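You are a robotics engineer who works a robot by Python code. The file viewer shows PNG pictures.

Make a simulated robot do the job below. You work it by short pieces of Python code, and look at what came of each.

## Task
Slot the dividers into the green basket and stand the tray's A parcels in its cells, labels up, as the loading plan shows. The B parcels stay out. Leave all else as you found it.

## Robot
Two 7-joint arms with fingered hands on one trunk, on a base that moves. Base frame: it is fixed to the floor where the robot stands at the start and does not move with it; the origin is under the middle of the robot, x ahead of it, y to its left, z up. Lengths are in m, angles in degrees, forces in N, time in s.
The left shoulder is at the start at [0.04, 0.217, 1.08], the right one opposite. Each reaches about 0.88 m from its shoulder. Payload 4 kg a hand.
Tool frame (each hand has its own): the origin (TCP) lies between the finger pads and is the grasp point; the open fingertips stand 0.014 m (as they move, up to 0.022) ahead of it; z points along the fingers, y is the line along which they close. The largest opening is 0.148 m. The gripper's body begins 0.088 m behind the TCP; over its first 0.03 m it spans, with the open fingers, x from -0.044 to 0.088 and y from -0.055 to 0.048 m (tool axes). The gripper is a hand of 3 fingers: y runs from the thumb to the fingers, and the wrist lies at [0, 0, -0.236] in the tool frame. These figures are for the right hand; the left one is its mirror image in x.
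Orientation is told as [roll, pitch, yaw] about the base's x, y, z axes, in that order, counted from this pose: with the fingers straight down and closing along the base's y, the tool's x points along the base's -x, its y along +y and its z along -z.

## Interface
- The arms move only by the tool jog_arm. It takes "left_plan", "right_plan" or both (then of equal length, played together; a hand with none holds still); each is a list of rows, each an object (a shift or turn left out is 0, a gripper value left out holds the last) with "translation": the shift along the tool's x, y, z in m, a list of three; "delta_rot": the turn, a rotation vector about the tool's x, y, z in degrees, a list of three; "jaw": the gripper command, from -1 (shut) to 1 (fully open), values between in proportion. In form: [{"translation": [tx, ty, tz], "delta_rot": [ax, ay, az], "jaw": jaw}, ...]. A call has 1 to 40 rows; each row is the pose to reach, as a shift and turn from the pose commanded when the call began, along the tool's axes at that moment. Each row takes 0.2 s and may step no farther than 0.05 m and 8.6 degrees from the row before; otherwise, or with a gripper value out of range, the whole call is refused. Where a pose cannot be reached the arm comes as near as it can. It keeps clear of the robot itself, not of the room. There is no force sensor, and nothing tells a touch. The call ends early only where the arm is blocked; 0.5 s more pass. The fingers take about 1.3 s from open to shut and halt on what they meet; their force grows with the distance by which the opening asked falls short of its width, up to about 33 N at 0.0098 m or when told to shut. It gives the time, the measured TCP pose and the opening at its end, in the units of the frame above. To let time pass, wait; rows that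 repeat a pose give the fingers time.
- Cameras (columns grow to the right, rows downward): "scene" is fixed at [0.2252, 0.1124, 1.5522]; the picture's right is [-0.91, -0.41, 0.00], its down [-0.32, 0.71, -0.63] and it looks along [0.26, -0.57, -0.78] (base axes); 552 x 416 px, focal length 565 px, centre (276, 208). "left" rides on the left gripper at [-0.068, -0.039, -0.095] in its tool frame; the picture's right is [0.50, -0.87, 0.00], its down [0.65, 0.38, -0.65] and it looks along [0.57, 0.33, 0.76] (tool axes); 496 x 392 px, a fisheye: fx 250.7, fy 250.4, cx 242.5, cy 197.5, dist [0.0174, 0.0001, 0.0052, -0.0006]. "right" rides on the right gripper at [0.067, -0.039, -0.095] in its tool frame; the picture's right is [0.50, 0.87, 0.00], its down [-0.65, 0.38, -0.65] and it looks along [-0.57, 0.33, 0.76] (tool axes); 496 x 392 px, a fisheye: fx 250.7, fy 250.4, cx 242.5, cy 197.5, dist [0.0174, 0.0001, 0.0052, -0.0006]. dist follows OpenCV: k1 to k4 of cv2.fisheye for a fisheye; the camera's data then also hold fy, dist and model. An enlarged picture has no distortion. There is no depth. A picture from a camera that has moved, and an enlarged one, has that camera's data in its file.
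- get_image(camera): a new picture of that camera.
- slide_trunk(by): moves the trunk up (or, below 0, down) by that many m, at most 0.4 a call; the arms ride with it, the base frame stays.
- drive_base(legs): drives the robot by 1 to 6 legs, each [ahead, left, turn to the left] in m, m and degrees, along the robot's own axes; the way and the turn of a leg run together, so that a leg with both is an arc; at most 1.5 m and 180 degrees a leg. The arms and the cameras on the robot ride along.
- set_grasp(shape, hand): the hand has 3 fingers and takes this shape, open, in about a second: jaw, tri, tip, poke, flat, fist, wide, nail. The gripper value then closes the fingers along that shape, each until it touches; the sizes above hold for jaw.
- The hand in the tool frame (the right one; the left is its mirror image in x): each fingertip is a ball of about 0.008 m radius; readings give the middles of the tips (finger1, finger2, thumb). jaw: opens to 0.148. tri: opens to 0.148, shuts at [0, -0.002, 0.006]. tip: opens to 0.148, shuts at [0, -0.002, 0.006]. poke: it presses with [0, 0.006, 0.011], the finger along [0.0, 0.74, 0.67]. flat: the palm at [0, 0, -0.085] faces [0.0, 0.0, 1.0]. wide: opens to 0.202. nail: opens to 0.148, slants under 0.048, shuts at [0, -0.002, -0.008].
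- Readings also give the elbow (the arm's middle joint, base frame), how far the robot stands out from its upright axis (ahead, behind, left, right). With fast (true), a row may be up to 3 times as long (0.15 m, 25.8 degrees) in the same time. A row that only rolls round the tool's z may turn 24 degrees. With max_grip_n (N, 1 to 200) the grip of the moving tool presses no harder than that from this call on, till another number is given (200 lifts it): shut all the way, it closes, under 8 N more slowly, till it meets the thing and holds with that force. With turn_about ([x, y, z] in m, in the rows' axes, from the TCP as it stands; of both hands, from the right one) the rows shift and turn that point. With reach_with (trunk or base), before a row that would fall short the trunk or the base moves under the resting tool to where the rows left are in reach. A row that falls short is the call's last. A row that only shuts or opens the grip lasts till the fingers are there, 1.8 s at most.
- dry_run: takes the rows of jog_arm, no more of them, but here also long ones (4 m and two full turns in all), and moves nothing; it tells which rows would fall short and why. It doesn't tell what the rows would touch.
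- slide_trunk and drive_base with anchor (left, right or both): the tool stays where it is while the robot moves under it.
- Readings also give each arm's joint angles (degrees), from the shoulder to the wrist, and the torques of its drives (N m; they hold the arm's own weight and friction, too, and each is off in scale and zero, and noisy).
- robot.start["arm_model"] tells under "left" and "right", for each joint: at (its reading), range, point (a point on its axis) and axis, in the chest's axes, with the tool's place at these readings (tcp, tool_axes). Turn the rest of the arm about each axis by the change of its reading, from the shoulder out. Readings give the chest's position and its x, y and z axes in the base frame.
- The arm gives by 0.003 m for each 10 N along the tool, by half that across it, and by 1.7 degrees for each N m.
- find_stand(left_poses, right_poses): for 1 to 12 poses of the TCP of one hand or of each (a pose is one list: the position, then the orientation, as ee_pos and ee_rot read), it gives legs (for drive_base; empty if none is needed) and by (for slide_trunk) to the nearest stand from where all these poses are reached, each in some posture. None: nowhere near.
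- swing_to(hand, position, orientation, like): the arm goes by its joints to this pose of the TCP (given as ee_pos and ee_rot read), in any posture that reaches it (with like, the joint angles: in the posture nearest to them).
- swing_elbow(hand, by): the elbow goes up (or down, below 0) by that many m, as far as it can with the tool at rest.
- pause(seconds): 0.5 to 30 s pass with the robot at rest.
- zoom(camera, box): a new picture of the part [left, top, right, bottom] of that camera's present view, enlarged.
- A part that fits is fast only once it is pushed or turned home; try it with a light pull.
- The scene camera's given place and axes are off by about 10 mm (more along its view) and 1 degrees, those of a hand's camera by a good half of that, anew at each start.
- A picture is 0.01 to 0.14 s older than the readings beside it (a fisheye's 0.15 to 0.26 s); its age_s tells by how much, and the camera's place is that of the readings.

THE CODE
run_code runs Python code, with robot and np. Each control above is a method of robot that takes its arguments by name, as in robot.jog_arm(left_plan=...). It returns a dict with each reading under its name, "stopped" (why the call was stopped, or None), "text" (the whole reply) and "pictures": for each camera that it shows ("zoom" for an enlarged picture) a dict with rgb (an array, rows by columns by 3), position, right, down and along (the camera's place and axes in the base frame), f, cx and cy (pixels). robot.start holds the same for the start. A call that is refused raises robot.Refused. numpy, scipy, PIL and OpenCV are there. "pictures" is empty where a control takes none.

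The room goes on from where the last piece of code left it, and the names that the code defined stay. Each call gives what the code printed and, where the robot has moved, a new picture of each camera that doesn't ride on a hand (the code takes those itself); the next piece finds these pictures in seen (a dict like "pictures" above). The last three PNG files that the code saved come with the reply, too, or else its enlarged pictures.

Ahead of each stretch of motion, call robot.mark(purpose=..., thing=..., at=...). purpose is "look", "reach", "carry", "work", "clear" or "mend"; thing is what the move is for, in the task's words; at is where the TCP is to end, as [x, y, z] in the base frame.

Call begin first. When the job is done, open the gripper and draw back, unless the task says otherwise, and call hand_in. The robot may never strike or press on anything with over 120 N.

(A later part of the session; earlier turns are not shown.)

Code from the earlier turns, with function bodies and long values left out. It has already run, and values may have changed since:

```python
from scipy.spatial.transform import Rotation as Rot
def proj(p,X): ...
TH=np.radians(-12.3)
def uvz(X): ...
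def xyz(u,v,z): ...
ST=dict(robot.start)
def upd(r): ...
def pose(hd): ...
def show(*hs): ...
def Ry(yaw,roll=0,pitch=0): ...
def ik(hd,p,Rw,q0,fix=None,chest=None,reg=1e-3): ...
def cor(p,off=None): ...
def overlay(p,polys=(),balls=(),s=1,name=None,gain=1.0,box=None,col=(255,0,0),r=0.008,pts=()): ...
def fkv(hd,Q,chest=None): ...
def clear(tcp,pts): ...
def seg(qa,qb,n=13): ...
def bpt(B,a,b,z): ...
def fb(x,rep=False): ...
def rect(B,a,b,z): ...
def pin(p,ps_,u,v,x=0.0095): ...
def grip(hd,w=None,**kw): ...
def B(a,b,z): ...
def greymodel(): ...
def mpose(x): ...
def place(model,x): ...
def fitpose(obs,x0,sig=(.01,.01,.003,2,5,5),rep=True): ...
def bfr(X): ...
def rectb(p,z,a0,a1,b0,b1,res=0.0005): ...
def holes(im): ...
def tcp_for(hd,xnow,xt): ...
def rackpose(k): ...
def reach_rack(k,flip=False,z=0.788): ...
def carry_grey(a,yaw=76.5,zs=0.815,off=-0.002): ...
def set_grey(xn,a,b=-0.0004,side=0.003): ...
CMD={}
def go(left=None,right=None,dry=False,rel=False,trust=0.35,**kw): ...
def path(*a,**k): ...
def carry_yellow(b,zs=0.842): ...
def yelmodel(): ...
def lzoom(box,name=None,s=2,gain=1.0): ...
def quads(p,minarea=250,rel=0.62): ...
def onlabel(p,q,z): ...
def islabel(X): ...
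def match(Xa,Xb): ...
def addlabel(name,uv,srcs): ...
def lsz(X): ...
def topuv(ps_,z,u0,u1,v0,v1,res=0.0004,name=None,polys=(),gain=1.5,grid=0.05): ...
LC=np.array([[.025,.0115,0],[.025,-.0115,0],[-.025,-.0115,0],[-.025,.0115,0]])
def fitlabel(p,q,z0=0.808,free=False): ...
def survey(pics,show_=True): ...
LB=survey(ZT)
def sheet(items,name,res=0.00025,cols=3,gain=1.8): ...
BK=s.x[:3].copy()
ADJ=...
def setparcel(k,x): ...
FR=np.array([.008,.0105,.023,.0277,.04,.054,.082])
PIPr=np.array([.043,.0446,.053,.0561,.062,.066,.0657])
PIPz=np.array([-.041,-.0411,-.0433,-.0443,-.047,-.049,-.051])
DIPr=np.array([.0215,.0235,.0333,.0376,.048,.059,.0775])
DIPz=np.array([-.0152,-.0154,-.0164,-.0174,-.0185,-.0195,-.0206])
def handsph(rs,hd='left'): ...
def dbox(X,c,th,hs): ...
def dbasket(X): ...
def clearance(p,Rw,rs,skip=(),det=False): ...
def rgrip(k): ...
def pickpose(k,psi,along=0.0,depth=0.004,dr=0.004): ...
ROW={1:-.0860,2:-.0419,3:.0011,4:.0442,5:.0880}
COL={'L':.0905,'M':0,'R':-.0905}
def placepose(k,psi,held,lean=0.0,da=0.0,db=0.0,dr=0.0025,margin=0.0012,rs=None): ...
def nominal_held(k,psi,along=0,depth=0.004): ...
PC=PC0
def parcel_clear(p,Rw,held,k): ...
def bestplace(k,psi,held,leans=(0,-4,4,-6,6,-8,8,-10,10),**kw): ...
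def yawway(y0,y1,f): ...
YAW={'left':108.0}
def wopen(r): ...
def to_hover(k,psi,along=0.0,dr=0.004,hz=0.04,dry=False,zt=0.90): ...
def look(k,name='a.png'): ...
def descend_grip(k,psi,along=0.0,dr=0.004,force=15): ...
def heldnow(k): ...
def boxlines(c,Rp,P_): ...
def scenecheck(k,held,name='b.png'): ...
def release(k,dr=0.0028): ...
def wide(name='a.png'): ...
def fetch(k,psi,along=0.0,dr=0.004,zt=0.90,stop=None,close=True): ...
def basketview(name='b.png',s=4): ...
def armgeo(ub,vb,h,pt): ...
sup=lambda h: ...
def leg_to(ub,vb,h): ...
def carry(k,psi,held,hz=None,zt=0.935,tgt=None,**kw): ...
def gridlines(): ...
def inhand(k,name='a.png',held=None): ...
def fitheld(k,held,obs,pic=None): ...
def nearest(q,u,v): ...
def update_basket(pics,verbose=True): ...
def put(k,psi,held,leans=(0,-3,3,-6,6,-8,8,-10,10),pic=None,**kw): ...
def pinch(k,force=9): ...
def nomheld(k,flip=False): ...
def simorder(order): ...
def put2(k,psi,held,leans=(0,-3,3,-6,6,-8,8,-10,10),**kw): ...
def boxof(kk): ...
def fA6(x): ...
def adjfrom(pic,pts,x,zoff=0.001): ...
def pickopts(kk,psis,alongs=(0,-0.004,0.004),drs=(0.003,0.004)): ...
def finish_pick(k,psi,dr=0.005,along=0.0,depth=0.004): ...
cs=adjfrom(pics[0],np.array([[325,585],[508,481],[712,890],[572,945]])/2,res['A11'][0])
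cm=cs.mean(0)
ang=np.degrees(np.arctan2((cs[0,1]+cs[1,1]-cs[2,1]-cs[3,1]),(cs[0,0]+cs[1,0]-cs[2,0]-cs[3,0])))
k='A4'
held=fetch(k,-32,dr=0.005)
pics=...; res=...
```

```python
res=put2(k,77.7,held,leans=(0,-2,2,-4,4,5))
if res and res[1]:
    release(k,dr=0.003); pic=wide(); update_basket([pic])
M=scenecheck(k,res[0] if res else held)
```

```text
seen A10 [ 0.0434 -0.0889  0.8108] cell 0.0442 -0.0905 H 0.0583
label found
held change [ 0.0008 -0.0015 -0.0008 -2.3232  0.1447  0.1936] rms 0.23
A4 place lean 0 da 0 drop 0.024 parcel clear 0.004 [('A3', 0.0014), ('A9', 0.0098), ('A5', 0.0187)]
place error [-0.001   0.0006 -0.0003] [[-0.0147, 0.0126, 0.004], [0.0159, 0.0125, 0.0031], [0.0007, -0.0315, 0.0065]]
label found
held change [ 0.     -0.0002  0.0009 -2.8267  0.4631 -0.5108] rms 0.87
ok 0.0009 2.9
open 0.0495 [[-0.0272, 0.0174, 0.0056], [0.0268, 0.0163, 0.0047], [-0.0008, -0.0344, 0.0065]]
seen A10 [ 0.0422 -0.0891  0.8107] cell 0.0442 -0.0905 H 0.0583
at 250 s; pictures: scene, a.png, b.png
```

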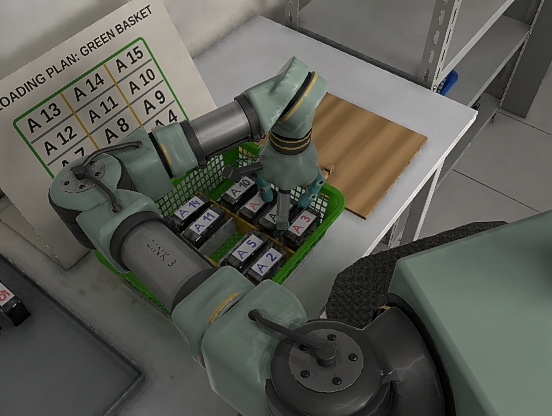

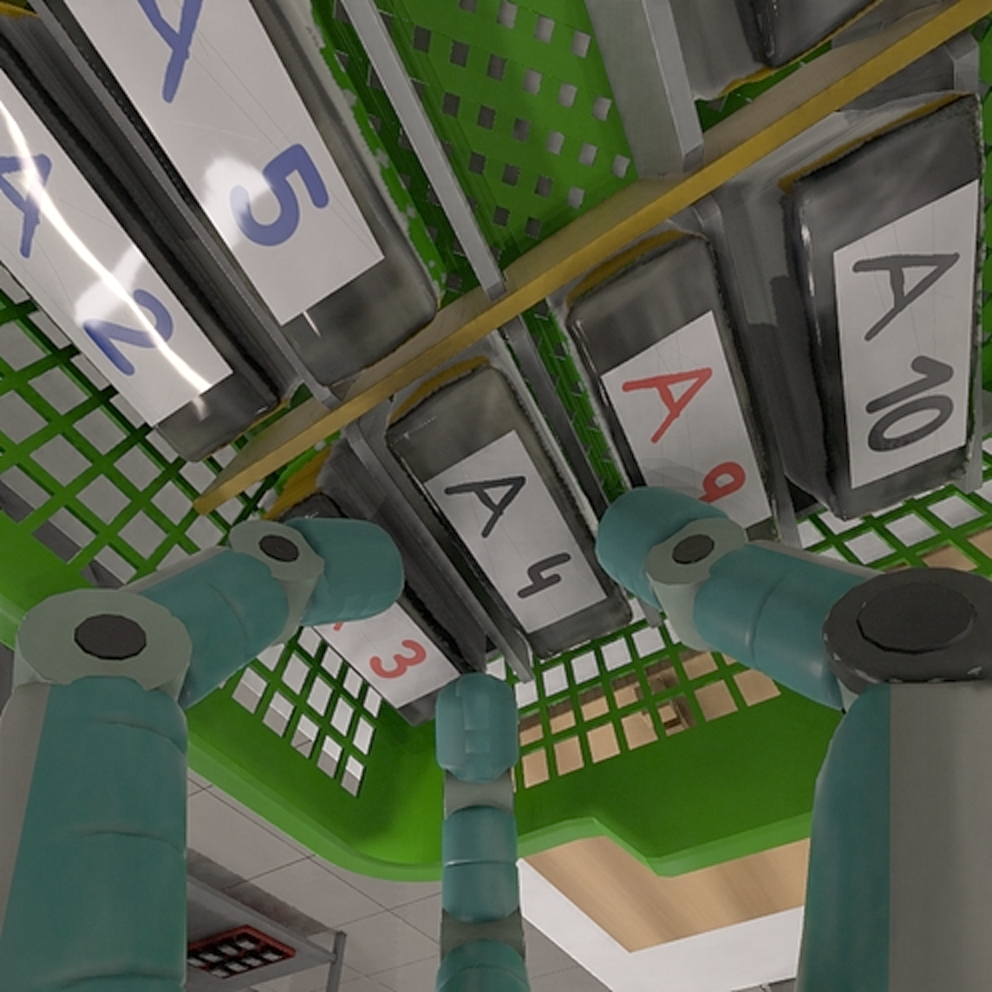

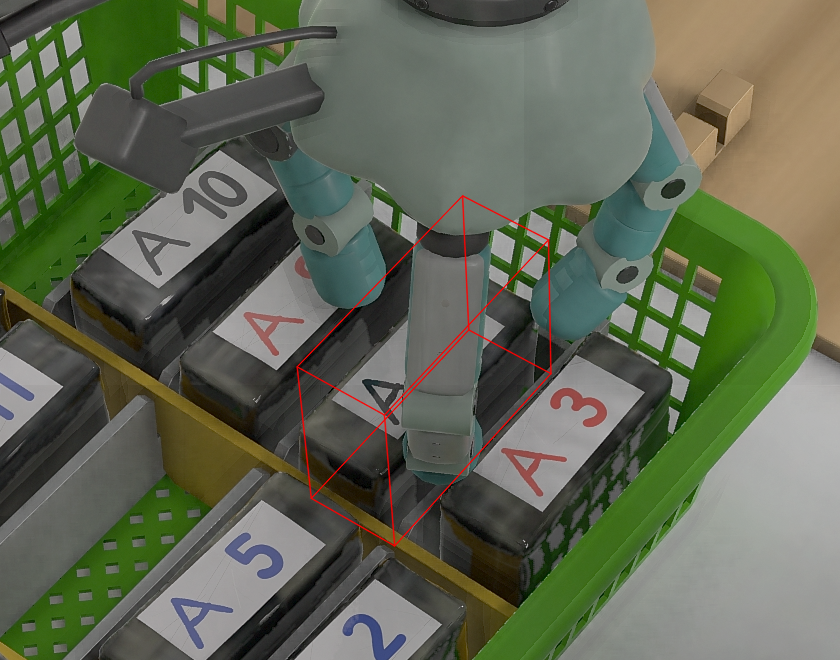

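```python
from PIL import Image
a=robot.get_image(camera='right')['pictures']['right']['rgb']; b=robot.get_image(camera='left')['pictures']['left']['rgb']
Image.fromarray(np.clip(np.hstack([a,b]).astype(float)*1.3,0,255).astype(np.uint8)).resize((1984,784)).save('a.png')
print(leg_to(0.16,-0.03,-55)); print({k_:v for k_,v in ST.items() if 'stand' in k_ or 'out' in k_})
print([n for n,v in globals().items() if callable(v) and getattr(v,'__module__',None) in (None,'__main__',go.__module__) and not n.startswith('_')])
```

```text
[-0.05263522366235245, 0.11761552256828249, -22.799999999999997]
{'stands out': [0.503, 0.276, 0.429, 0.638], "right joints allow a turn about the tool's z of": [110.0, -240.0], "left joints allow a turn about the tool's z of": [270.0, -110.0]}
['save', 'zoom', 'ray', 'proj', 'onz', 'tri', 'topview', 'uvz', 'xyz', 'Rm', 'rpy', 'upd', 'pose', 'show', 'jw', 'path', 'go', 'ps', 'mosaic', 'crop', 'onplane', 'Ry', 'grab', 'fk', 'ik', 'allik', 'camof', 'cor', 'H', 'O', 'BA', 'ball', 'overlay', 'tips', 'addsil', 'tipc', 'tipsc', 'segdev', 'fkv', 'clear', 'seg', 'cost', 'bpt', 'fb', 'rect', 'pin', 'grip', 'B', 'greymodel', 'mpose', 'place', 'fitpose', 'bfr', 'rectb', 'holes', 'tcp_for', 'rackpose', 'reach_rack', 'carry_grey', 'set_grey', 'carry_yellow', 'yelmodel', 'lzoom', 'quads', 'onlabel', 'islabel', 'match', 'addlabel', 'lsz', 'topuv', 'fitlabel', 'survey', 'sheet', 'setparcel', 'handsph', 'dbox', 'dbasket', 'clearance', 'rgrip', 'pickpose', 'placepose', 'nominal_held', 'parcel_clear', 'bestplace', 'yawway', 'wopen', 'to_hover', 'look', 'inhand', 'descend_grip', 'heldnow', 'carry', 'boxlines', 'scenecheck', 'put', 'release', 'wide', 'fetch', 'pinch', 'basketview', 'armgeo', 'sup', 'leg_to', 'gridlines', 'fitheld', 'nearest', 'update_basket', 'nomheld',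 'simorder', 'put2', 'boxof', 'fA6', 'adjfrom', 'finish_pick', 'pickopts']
at 250 s; pictures: a.png
```

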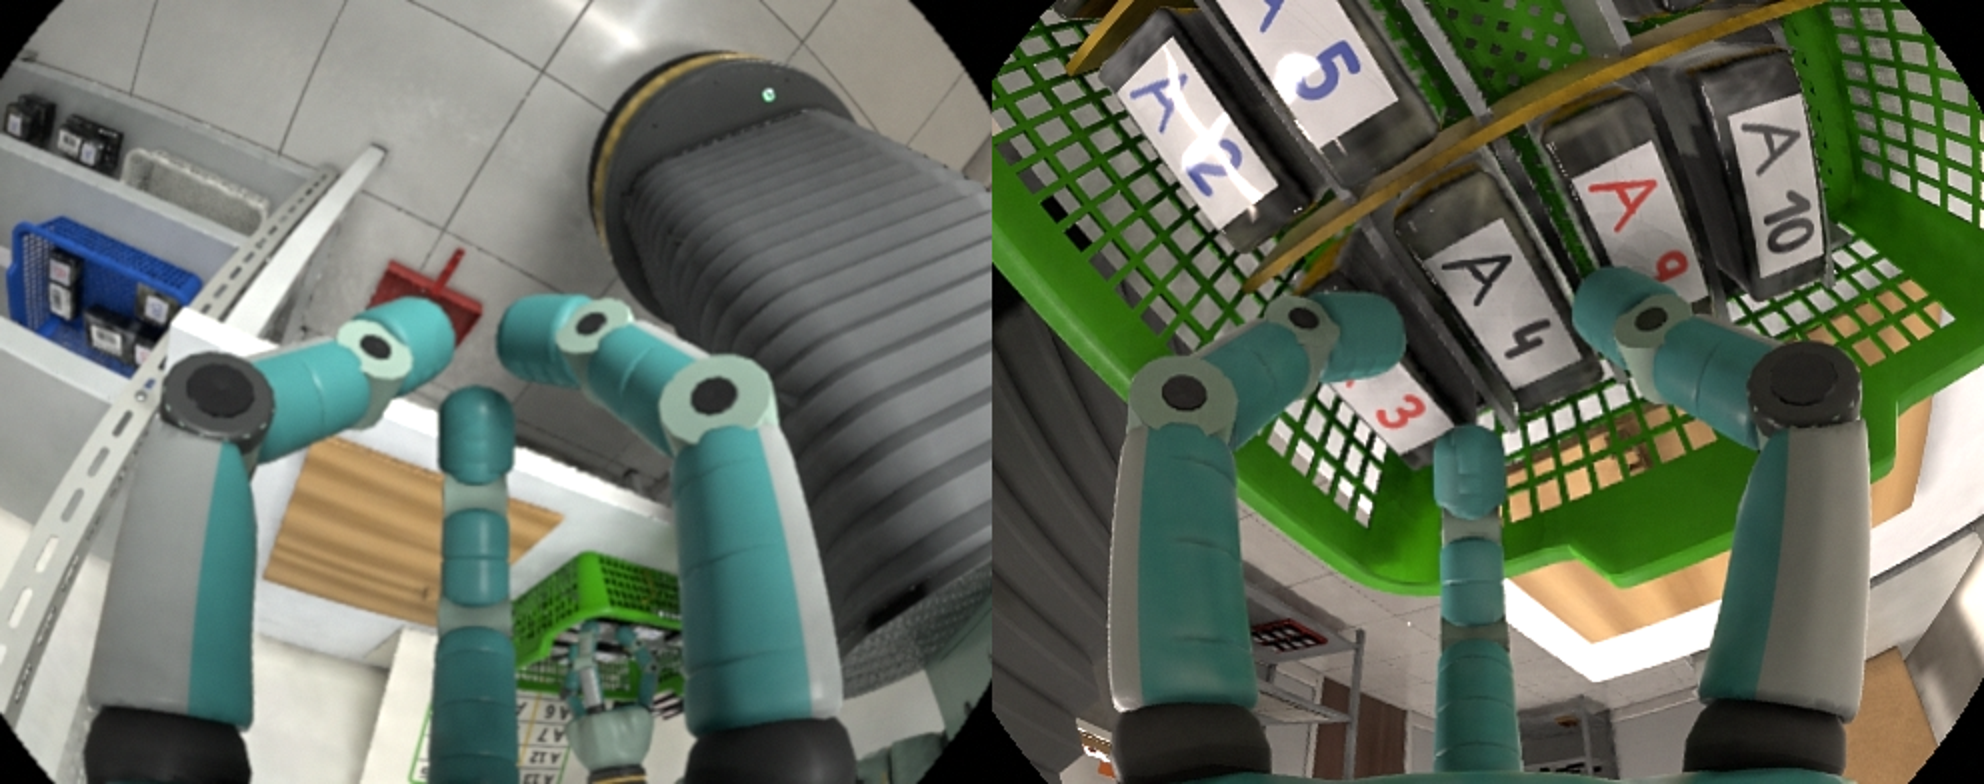

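```python
def chestat(ub,vb,h,z=1.08):
    Rz=Rot.from_euler('z',h+np.degrees(TH),degrees=True).as_matrix(); return xyz(ub,vb,z),Rz.T
poses={}
for kk in('A13','A8','A7','A12','A15'):
    for psi in(168,-12):
        p,Rw,y,r=pickpose(kk,psi); poses[kk+str(psi)]=(p,Rw)
for c_,ln in(('5L',-8),('4L',-8),('3L',0),('3M',0),('5R',-8)):
    Rb=Rot.from_euler('z',BK[2]).as_matrix(); Rl=Rb@Rot.from_euler('y',ln,degrees=True).as_matrix()@Rb.T
    for z in(0.82,0.935): poses[c_+str(z)]=(B(ROW[int(c_[0])]-0.009,COL[c_[1]],z),Rl@Ry(77.7))
for st in[(0.16,-0.03,-55),(0.145,-0.06,-50)]:
    print(st); ch=chestat(*st)
    for n,(p,Rw) in poses.items():
        q0=np.array([78,70,-70,90,-130,118,60. if not n.endswith('-12') else -100])
        if n.endswith('168'): q0[6]=100
        q,e,pts=ik('left',p,Rw,q0,chest=ch,reg=0.01); print('  ',n,round(e,1),np.round(q),np.round(uvz(pts[3]),3))
```

```text
(0.16, -0.03, -55)
   A13168 0.0 [  73.   95.  -83.   69. -115.   98.   93.] [0.66  0.275 1.083]
   A13-12 0.0 [  74.   96.  -85.   68. -114.   97.  -89.] [0.655 0.283 1.084]
   A8168 0.0 [  69.   84.  -73.   73. -123.  103.  100.] [0.692 0.221 1.065]
   A8-12 0.0 [  69.   86.  -74.   73. -122.  102.  -81.] [0.687 0.23  1.068]
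   A7168 0.0 [  78.  100.  -91.   59. -111.   96.   77.] [0.64  0.302 1.086]
   A7-12 0.0 [  80.  100.  -93.   57. -111.   96. -106.] [0.637 0.305 1.084]
   A12168 0.0 [  79.  103.  -88.  102. -119.   97.  115.] [0.627 0.316 1.091]
   A12-12 0.0 [  82.  105.  -91.  102. -120.   98.  -68.] [0.618 0.326 1.088]
   A15168 0.0 [  76.   99.  -86.  107. -120.   96.  122.] [0.644 0.297 1.088]
   A15-12 0.0 [  79.  101.  -89.  107. -120.   96.  -60.] [0.635 0.308 1.088]
   5L0.82 0.0 [  72.   71.  -75.  129. -142.  118.   72.] [0.716 0.141 1.043]
   5L0.935 0.0 [  93.   69.  -74.  127. -137.  136.   61.] [0.72  0.13  1.096]
   4L0.82 0.0 [  72.   68.  -75.  137. -144.  122.   80.] [0.719 0.123 1.036]
   4L0.935 0.0 [  92.   66.  -72.  134. -135.  138.   71.] [0.723 0.11  1.096]
   3L0.82 0.0 [  69.   66.  -70.  138. -136.  119.   85.] [0.719 0.116 1.027]
   3L0.935 0.0 [  88.   64.  -66.  136. -124.  135.   78.] [0.724 0.099 1.086]
   3M0.82 0.0 [  73.   52.  -73.  124. -139.  123.   83.] [0.718 0.025 1.016]
   3M0.935 0.0 [  90.   51.  -71.  122. -130.  134.   78.] [0.722 0.011 1.089]
   5R0.82 0.0 [  80.   43.  -80.  100. -145.  120.   69.] [ 0.708 -0.038  1.036]
   5R0.935 0.0 [  95.   42.  -82.   98. -139.  131.   62.] [ 0.708 -0.043  1.113]
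(0.145, -0.06, -50)
   A13168 0.0 [  69.   86.  -75.   58. -121.  102.   84.] [0.648 0.245 1.068]
   A13-12 0.0 [  69.   87.  -75.   57. -119.  102.  -98.] [0.644 0.251 1.07 ]
   A8168 0.0 [  71.   77.  -72.   64. -128.  107.   91.] [0.673 0.194 1.053]
   A8-12 0.0 [  69.   78.  -70.   63. -128.  107.  -90.] [0.669 0.203 1.054]
   A7168 0.0 [  69.   90.  -79.   46. -114.  100.   67.] [0.636 0.263 1.074]
   A7-12 0.0 [  68.   89.  -79.   42. -113.  100. -116.] [0.636 0.263 1.073]
   A12168 0.0 [  74.   97.  -83.   96. -119.   98.  109.] [0.608 0.298 1.087]
   A12-12 0.0 [  77.   99.  -85.   95. -119.   98.  -73.] [0.6   0.306 1.088]
   A15168 0.0 [  72.   93.  -81.  101. -120.   98.  116.] [0.621 0.282 1.082]
   A15-12 0.0 [  74.   95.  -83.  100. -120.   97.  -66.] [0.613 0.292 1.085]
   5L0.82 0.0 [  73.   69.  -75.  127. -142.  117.   67.] [0.687 0.148 1.042]
   5L0.935 0.0 [  93.   68.  -76.  124. -137.  135.   56.] [0.691 0.138 1.097]
   4L0.82 0.0 [  73.   67.  -75.  134. -144.  120.   75.] [0.69  0.135 1.037]
   4L0.935 0.0 [  93.   66.  -74.  132. -135.  136.   65.] [0.694 0.124 1.097]
   3L0.82 0.0 [  70.   66.  -72.  136. -135.  118.   79.] [0.69  0.13  1.029]
   3L0.935 0.0 [  89.   64.  -68.  134. -125.  134.   72.] [0.696 0.115 1.088]
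   3M0.82 0.0 [  74.   51.  -74.  123. -139.  122.   78.] [0.696 0.036 1.019]
   3M0.935 0.0 [  90.   50.  -72.  121. -129.  134.   73.] [0.7   0.024 1.092]
   5R0.82 0.0 [  81.   41.  -81.   98. -144.  119.   66.] [ 0.689 -0.033  1.037]
   5R0.935 0.0 [  96.   40.  -83.   96. -139.  129.   59.] [ 0.688 -0.038  1.114]
at 250 s; pictures: none, as the robot has not moved
```

```python
p0,R0_=pose('left')
go(left=[(p0+[0,0,0.02],None,None,0.02),(p0+[0,0,0.06],None,None,0.04),(xyz(0.60,-0.22,0.925),Ry(95))]); show('left')
p,Rw,y,r=pickpose('A13',168)
robot.mark(purpose='reach',thing='parcel A 13',at=list(map(float,p)))
lg=leg_to(0.155,-0.04,-53); print(lg)
r=upd(robot.drive_base(legs=[lg])); CMD.clear(); YAW['left']=ST['left_ee_rot'][2]; print(r['stopped']); show()
x,y,h=ST['robot x, y, heading']; print(uvz(np.array([x,y,0])),h-np.degrees(TH))
M=basketview(); update_basket([M])
```

```text
left xyz [0.5372, -0.3433, 0.9251] uvz [ 0.598  -0.221   0.9251] rot [-0.1, 0.0, 95.1] w 0.0505 q [88.0, 43.8, -73.2, 114.2, -133.4, 132.0, 72.4] elbow [0.6277 0.0486 1.0928]
t 252.9 stopped None base [0.0825, -0.1722, -44.5] chest [0.0799, -0.179, 1.0904]
[-0.047413155634943645, 0.1075802205655145, -20.799999999999997]
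None
left xyz [0.508, -0.3946, 0.9249] uvz [ 0.5804 -0.2773  0.9249] rot [-0.1, 0.0, 74.2] w 0.0505 q [88.0, 43.8, -73.2, 114.3, -133.5, 132.0, 72.4] elbow [ 0.7052 -0.0331  1.09  ]
right xyz [-0.0661, -0.5384, 0.9494] uvz [ 0.0501 -0.5401  0.9494] rot [-0.2, -0.1, -33.2] w 0.0153 q [112.5, 78.4, -94.9, 127.5, -120.3, 125.4, 63.7] elbow [-0.2251 -0.4905  1.1283]
t 254.9 stopped None base [0.1422, -0.0744, -65.5] chest [0.1402, -0.0784, 1.0917]
[ 0.1548 -0.0424  0.    ] -53.2
seen A6 [-0.0448  0.0847  0.8134] cell -0.0419 0.0905 H 0.0574
seen A2 [-0.0865  0.0012  0.8093] cell -0.086 0 H 0.0533
seen A5 [-0.048   0.0018  0.8138] cell -0.0419 0 H 0.0578
seen A3 [-0.0893 -0.0895  0.8168] cell -0.086 -0.0905 H 0.0608
seen A11 [0.0427 0.0036 0.8121] cell 0.0442 0 H 0.0561
seen A4 [-0.0429 -0.087   0.8141] cell -0.0419 -0.0905 H 0.0581
seen A14 [ 0.0848 -0.0046  0.8083] cell 0.088 0 H 0.0523
seen A9 [-0.0002 -0.0872  0.8116] cell 0.0011 -0.0905 H 0.0556
seen A1 [-0.0837  0.0842  0.8098] cell -0.086 0.0905 H 0.0538
at 255 s; pictures: scene, b.png
```

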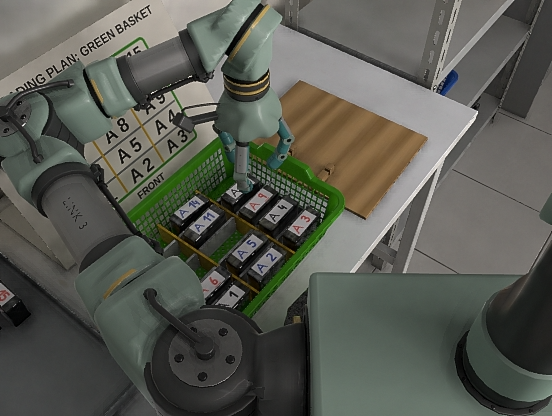

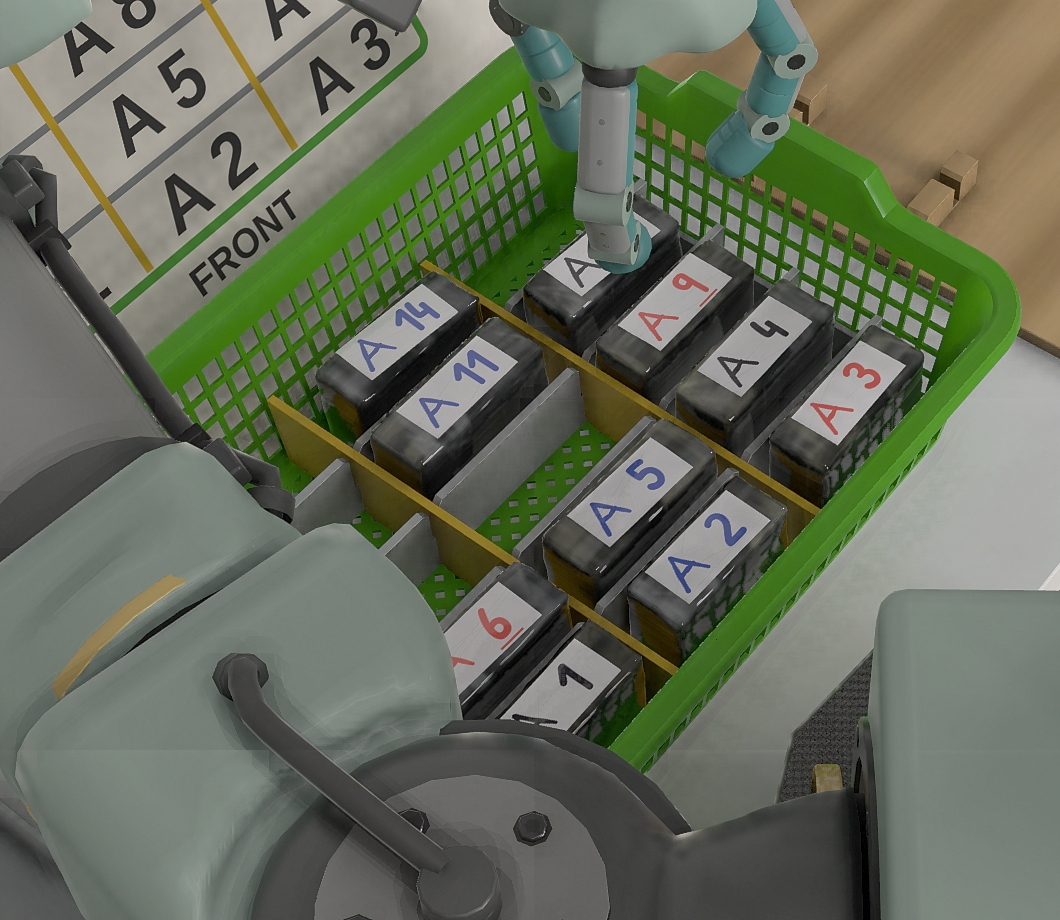

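```python
pics=[lzoom(b) for b in([120,0,380,230],[60,0,260,170],[150,20,330,170],[230,20,420,200])]
update_basket(pics)
pl=[]
for l in gridlines():
    D=np.linspace(l[0],l[1],12); D=D[(D-pics[0]['position'])@pics[0]['along']>0.02]
    if len(D)>1: pl.append(D)
overlay(pics[0],s=2,name='a.png',gain=1.5,polys=pl)
pickopts('A13',(168,-12),alongs=(0,),drs=(0.0025,0.003))
```

```text
seen A9 [ 0.0013 -0.0868  0.8095] cell 0.0011 -0.0905 H 0.0556
seen A10 [ 0.0428 -0.0885  0.812 ] cell 0.0442 -0.0905 H 0.0583
seen A5 [-0.0462  0.0014  0.8104] cell -0.0419 0 H 0.0578
seen A11 [0.0444 0.0035 0.8086] cell 0.0442 0 H 0.0561
seen A4 [-0.0412 -0.0861  0.8133] cell -0.0419 -0.0905 H 0.0581
seen A4 [-0.0413 -0.0864  0.8127] cell -0.0419 -0.0905 H 0.0581
seen A5 [-0.0463  0.0015  0.8098] cell -0.0419 0 H 0.0578
seen A4 [-0.0414 -0.0867  0.8117] cell -0.0419 -0.0905 H 0.0581
seen A9 [ 0.0013 -0.0868  0.8093] cell 0.0011 -0.0905 H 0.0556
seen A10 [ 0.0428 -0.0886  0.8117] cell 0.0442 -0.0905 H 0.0583
seen A9 [ 0.0012 -0.0869  0.8092] cell 0.0011 -0.0905 H 0.0556
seen A10 [ 0.0428 -0.0886  0.8118] cell 0.0442 -0.0905 H 0.0583
A13 172 0 0.0025 [('B4', 0.0022), ('B12', 0.0042), ('A12', 0.0253)]
A13 172 0 0.003 [('B4', 0.0019), ('B12', 0.0039), ('A12', 0.0249)]
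A13 -8 0 0.0025 [('B12', 0.0038), ('B4', 0.005), ('A7', 0.0433)]
A13 -8 0 0.003 [('B12', 0.0034), ('B4', 0.0046), ('A7', 0.043)]
at 255 s; pictures: a.png
```

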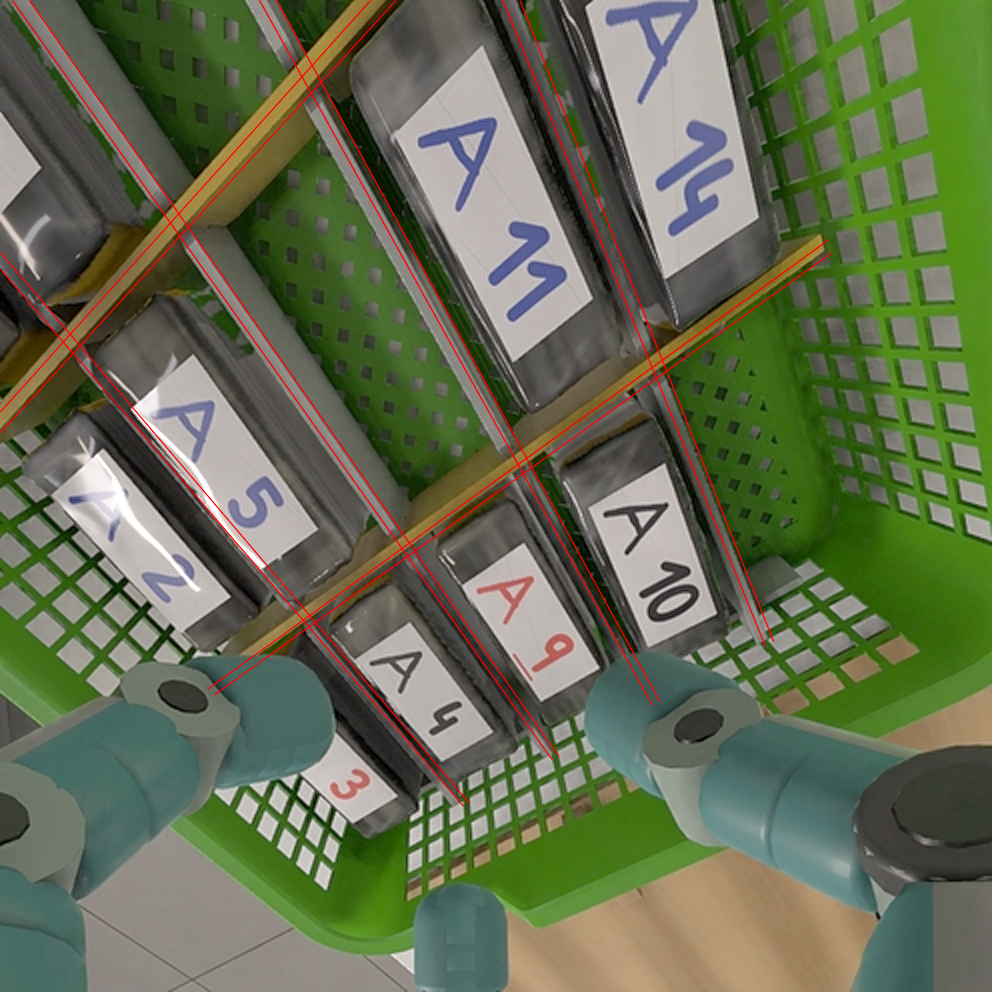

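```python
k='A13'; fetch(k,168,dr=0.003,stop=0.028); res,pics=look(k)
```

```text
A13 pick clearance [('B4', 0.0019), ('B12', 0.0039), ('A12', 0.0249)]
every row is in reach
left xyz [0.931, -0.0299, 0.8349] uvz [0.916  0.1691 0.8349] rot [-0.1, -0.3, 171.5] w 0.0497 q [62.7, 92.8, -69.5, 64.5, -117.5, 102.0, 87.2] elbow [0.6518 0.2606 1.0976]
t 259.1 stopped None base [0.1422, -0.0745, -65.5] chest [0.1411, -0.0776, 1.0919]
pick error uvz [0.0007 0.0012 0.027 ]
A13 [0.9152 0.1746 0.8104] -6.6 0.47 3 [0.8104 0.8104 0.8107]
A7 [0.9126 0.2725 0.8117] -9.0 0.2 1 [0.8117]
label moved by [ 0.0004 -0.0007 -0.0015] -0.002168503147404036
at 259 s; pictures: scene, a.png
```

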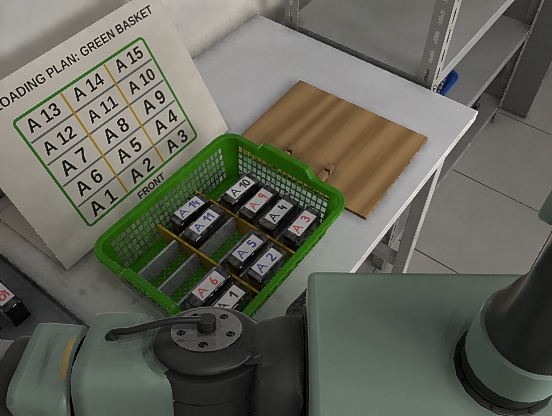

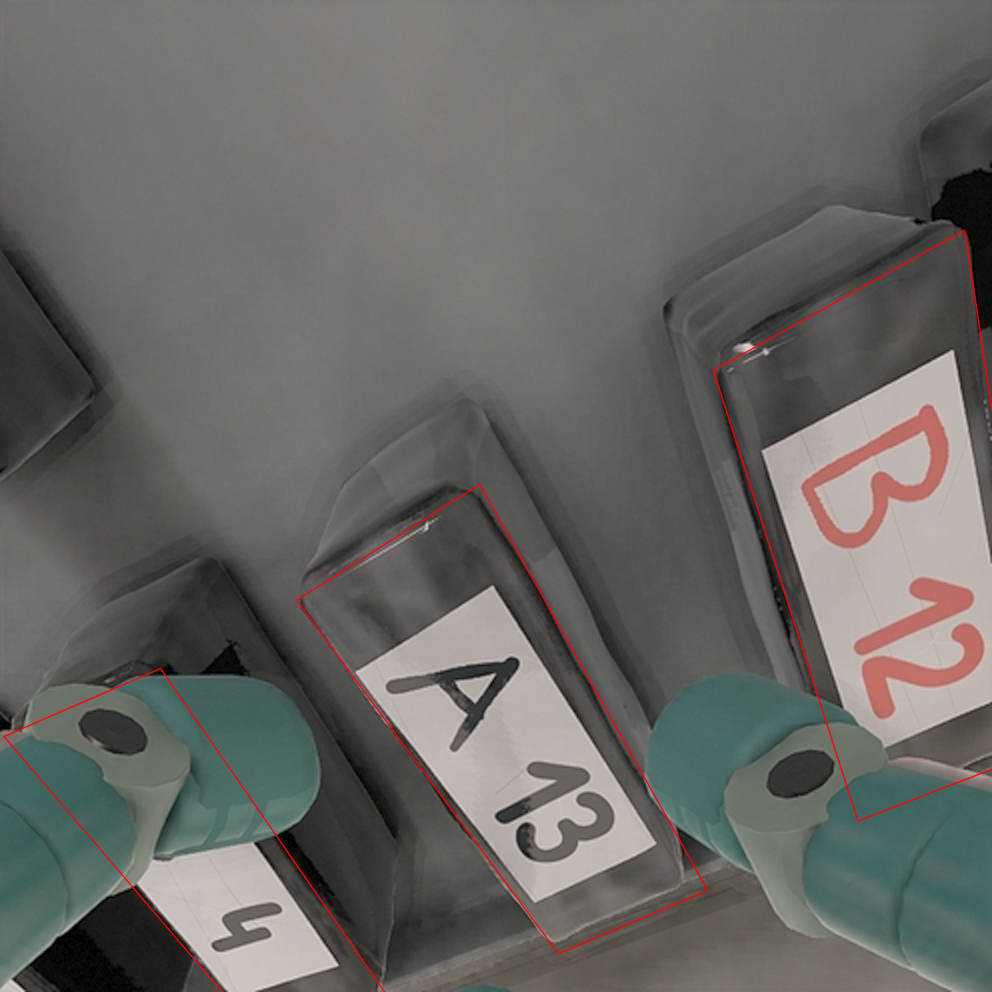

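```python
setparcel('A13',res['A13'][0]); PC['A13']['c']=PC['A13']['c']+xyz(0,0.0003,0.0003)
for kk in('A12','A15'): PC[kk]['c']=PC[kk]['c']-xyz(0,0.0008,0)
pickopts('A13',(168,),alongs=(0,0.002,0.004),drs=(0.003,))
p,Rw,y,r=pickpose(k,168,0.003,0.004,dr=0.003); Rw=Ry(y-1.0); p=p+xyz(0,0.0005,0)
print(clearance(p,Rw,r,(),True))
go(left=[(p+[0,0,0.018],Rw,None,0.008),(p,None,None,0.009)]); YAW['left']=y-1; e=pose('left')[0]-p; print('pick error',uvz(e),ST['left_fingertips'])
held=pinch(k) if np.linalg.norm(e)<0.004 else None
if held is not None and 0.033<ST['left_gripper_width']<0.047:
    picA=[lzoom([90,20,400,300]),lzoom([200,60,460,300])]
    tgt=carry(k,77.7,held)
    if tgt: pic=lzoom([110,30,380,290]); h2=fitheld(k,held,[],pic); inhand(k,'a.png',h2); M=scenecheck(k,h2)
else: wide()
```

```text
A13 172 0 0.003 [('B4', -0.0005), ('B12', 0.0053), ('A12', 0.0235)]
A13 172 0.002 0.003 [('B4', -0.0002), ('B12', 0.0052), ('A12', 0.0251)]
A13 172 0.004 0.003 [('B4', 0.0), ('B12', 0.0051), ('A12', 0.0267)]
[('A13', 0.0006), ('B4', 0.0009), ('B12', 0.0047)]
pick error [ 0.0013 -0.0004  0.0006] [[-0.0275, 0.0161, 0.0057], [0.0293, 0.0169, 0.0062], [0.0009, -0.0333, 0.0062]]
width 0.0397 [[-0.0213, 0.0139, 0.0064], [0.0214, 0.0138, 0.0058], [-0.0002, -0.0292, 0.0059]]
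held [-0.0043 -0.0085 -0.0035] from tips y -0.0082 gap 0.0269
A13 place lean -10 da 0 drop 0.004 parcel clear 0.0035 [('basket', 0.0014), ('grey', 0.0021), ('yellow', 0.0029)]
every row is in reach
left xyz [0.612, -0.2672, 0.8642] uvz [ 0.6549 -0.1307  0.8642] rot [-9.7, 0.0, 76.9] w 0.0367 q [73.3, 69.7, -68.9, 133.4, -145.0, 127.4, 68.3] elbow [0.7058 0.1312 1.0623]
t 267.0 stopped None base [0.1423, -0.0745, -65.5] chest [0.1396, -0.0785, 1.0946]
[[-0.0154, 0.013, 0.0043], [0.0162, 0.0131, 0.004], [-0.0002, -0.0292, 0.0059]]
held change [0. 0. 0. 0. 0. 0.] rms 0.0
at 267 s; pictures: scene, a.png, b.png
```

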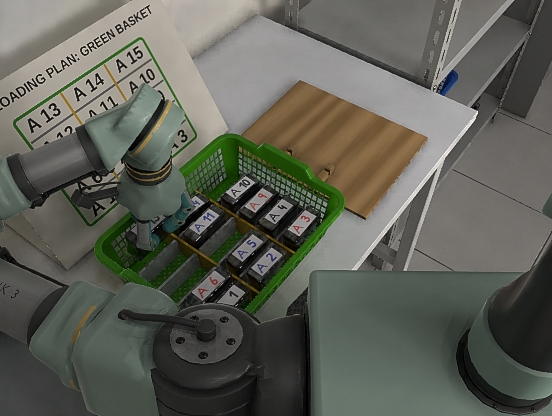

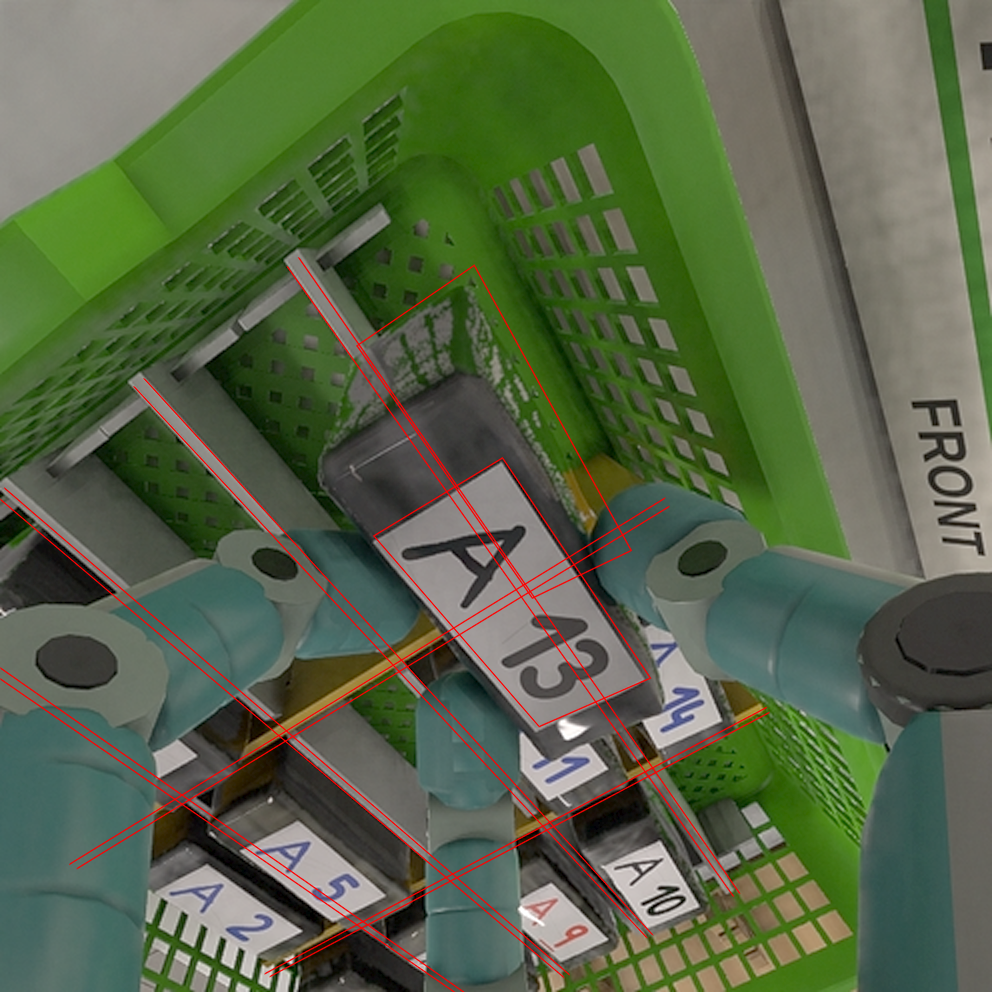

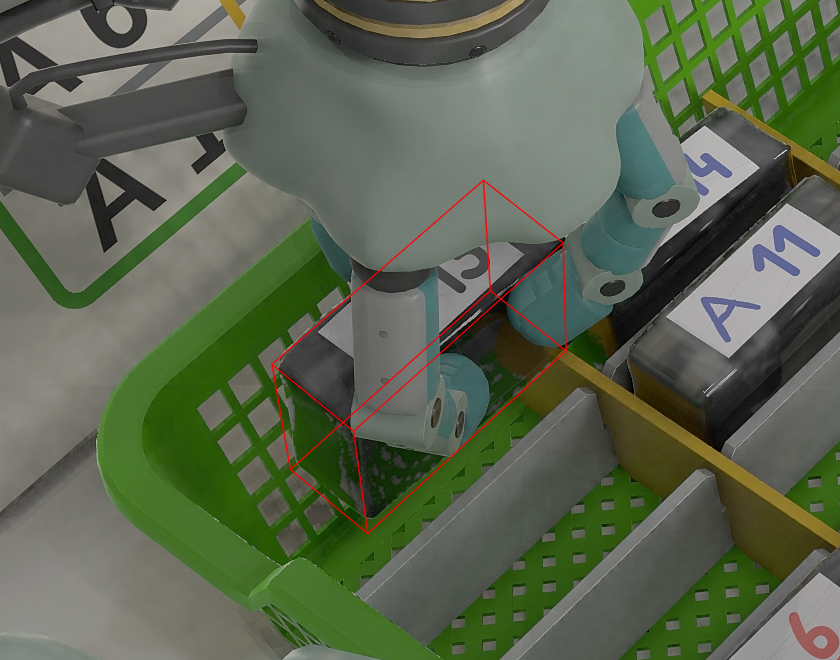

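```python
P_=PC[k]; a=ADJ[k]; lab=np.array([Rot.from_euler('z',-a[2],degrees=True).as_matrix()@(x-[a[0],a[1],0]) for x in LC])
def manual(k,held,pic,labpts,botpts=(),shrink=0.0015):
    P_=PC[k]; a=ADJ[k]; lab=np.array([Rot.from_euler('z',-a[2],degrees=True).as_matrix()@(x-[a[0],a[1],0]) for x in LC])
    bot=np.array([[x*(P_['L']/2-shrink),y*(P_['W']/2-shrink),-P_['H']] for x in(1,-1) for y in(1,-1)])
    p,Rw=pose('left'); obs=[]
    for pts,mod,n in((labpts,lab,3),(botpts,bot,1)):
        pr=proj(cor(pic),mod@(Rw@held[1]).T+p+Rw@held[0])
        for o in pts:
            o=np.array(o)/2; obs+=[(pic,o[0],o[1],mod[np.linalg.norm(pr-o,axis=1).argmin()])]*n
    return fitheld(k,held,obs)
h2=manual(k,held,pic,[(503,460),(374,537),(540,728),(650,679)],[(464,285),(365,347)])
def lower(k,psi,h2,leans,**kw):
    p,Rw=bestplace(k,psi,h2,leans=leans,**kw); p0,_=pose('left'); ax=(Rw@h2[1])[:,2]
    hz=min((p0[2]-p[2])-0.004,0.046); ent=p+np.array([ax[0],ax[1],0])*hz*0.5+[0,0,hz]
    r=go(left=[(ent,Rw,None,0.008),(p,None,None,0.014)]); e=bfr(pose('left')[0])-bfr(p); print('place error',e,ST['left_fingertips']); return r,e
r,e=lower(k,77.7,h2,(0,-4,-6,-8,-9)); pic=inhand(k,'a.png',h2); M=scenecheck(k,h2)
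```

```text
held change [ 0.0002  0.0001 -0.     -1.0246 -0.1415  0.1155] rms 0.25
A13 place lean -9 da 0 drop 0.0075 parcel clear 0.0044 [('basket', 0.0012), ('A11', 0.0045), ('grey', 0.0046)]
place error [-0.0003 -0.001  -0.0004] [[-0.0154, 0.013, 0.0043], [0.0159, 0.0134, 0.0035], [-0.0002, -0.0292, 0.0059]]
at 269 s; pictures: scene, a.png, b.png
```

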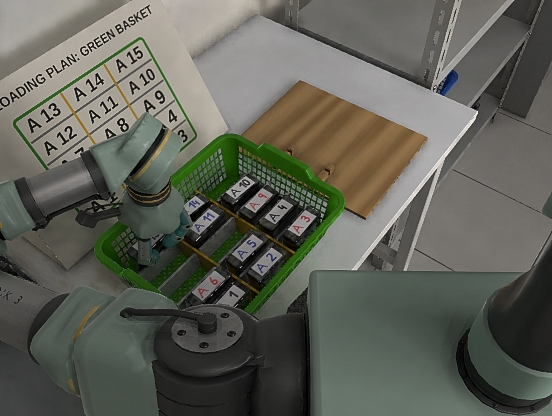

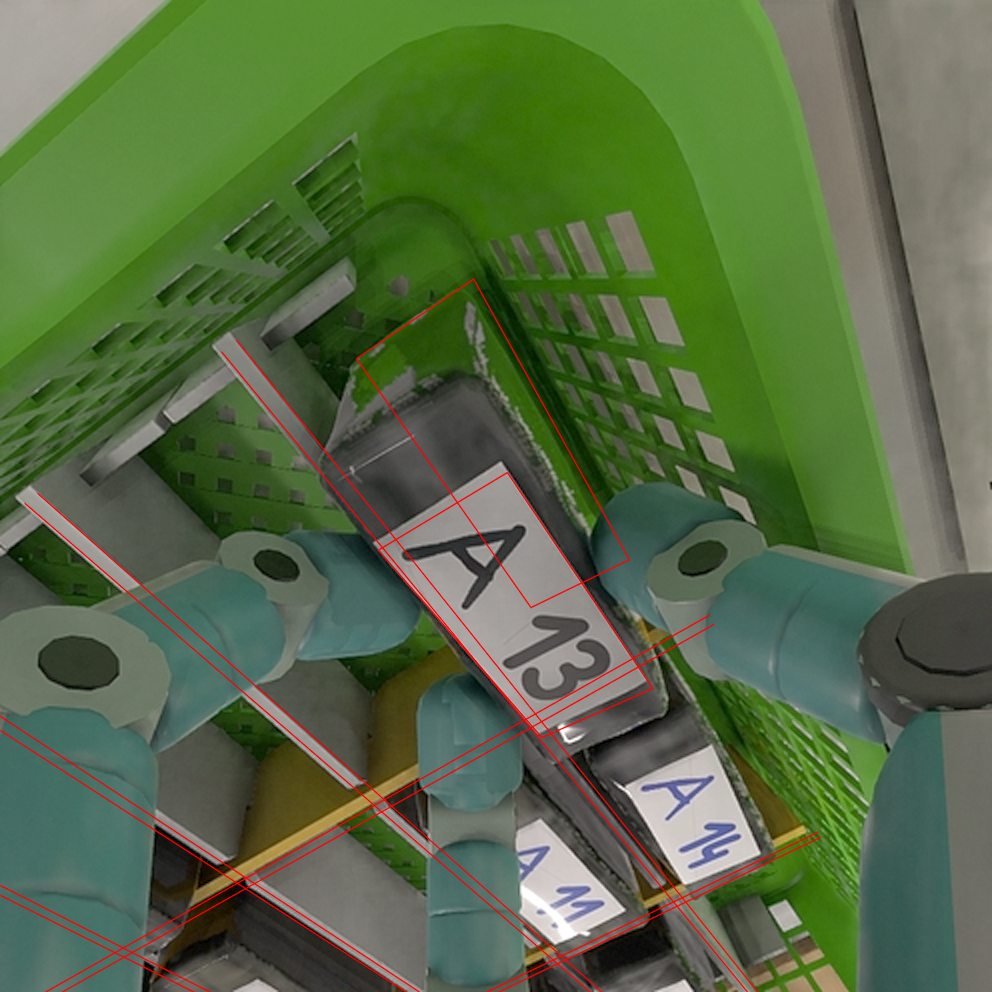

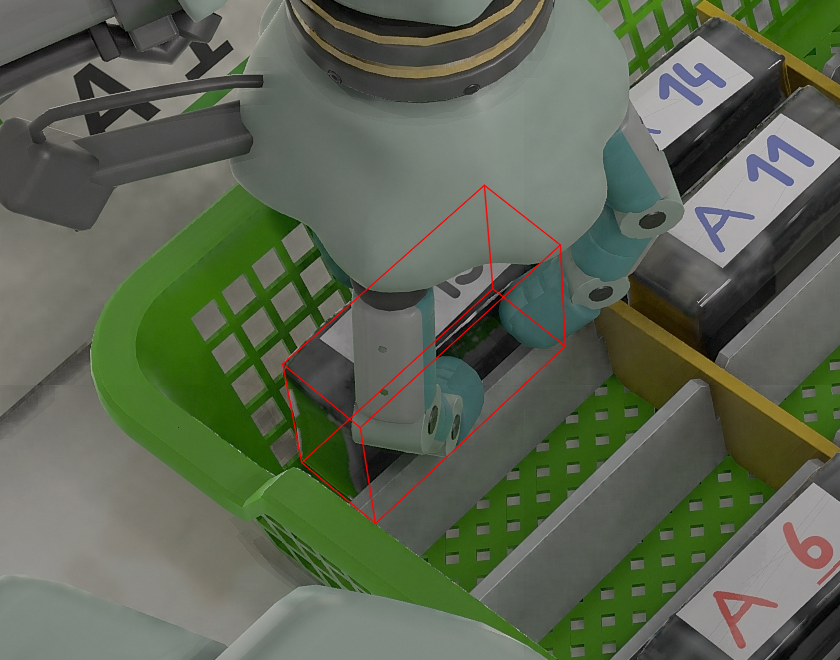

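```python
release(k,dr=0.003); pic=wide(); update_basket([pic]); M=scenecheck(k,h2)
def endpose(kk,psi,depth=0.005):
    P_=PC[kk]; y=P_['th']+180*round((psi-P_['th'])/180); Rw=Ry(y); rc=(P_['L']/2+0.0103)/0.866-0.0023
    return P_['c']-Rw[:,1]*(rc+0.0023)/2-[0,0,depth],Rw,y,rc
for kk in('A12','A7'):
    p,Rw,y,rc=endpose(kk,168); print(kk,uvz(p),y,rc)
    for dr in(0.004,0.005,0.006): print('  ',dr,clearance(p,Rw,rc+dr,(),True))
print(FR,DIPr,DIPz,PIPr,PIPz)
overlay(picA[1],s=2,name='c.png',gain=1.6,polys=boxof('A7')+boxof('B12'))
```

```text
open 0.0495 [[-0.024, 0.0166, 0.0052], [0.0231, 0.0161, 0.0047], [0.0, -0.0328, 0.0062]]
seen A10 [ 0.0422 -0.0883  0.8113] cell 0.0442 -0.0905 H 0.0583
seen A14 [ 0.0851 -0.0051  0.8051] cell 0.088 0 H 0.0523
seen A13 [0.0868 0.0888 0.8084] cell 0.088 0.0905 H 0.0564
A12 [0.8115 0.146  0.8106] 167.86462121116512 0.0523189376443418
   0.004 [('A12', 0.0035), ('B4', 0.0051), ('A15', 0.0158)]
   0.005 [('B4', 0.0043), ('A12', 0.0043), ('A15', 0.0153)]
   0.006 [('B4', 0.0034), ('A12', 0.0052), ('A15', 0.0148)]
A7 [0.9121 0.3016 0.8059] 169.85606560321554 0.052896304849884515
   0.004 [('A7', 0.0035), ('B12', 0.019), ('B7', 0.1055)]
   0.005 [('A7', 0.0043), ('B12', 0.0191), ('B7', 0.105)]
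   0.006 [('A7', 0.0052), ('B12', 0.0191), ('B7', 0.1045)]
[0.008  0.0105 0.023  0.0277 0.04   0.054  0.082 ] [0.0215 0.0235 0.0333 0.0376 0.048  0.059  0.0775] [-0.0152 -0.0154 -0.0164 -0.0174 -0.0185 -0.0195 -0.0206] [0.043  0.0446 0.053  0.0561 0.062  0.066  0.0657] [-0.041  -0.0411 -0.0433 -0.0443 -0.047  -0.049  -0.051 ]
at 270 s; pictures: scene, a.png, b.png, c.png
```

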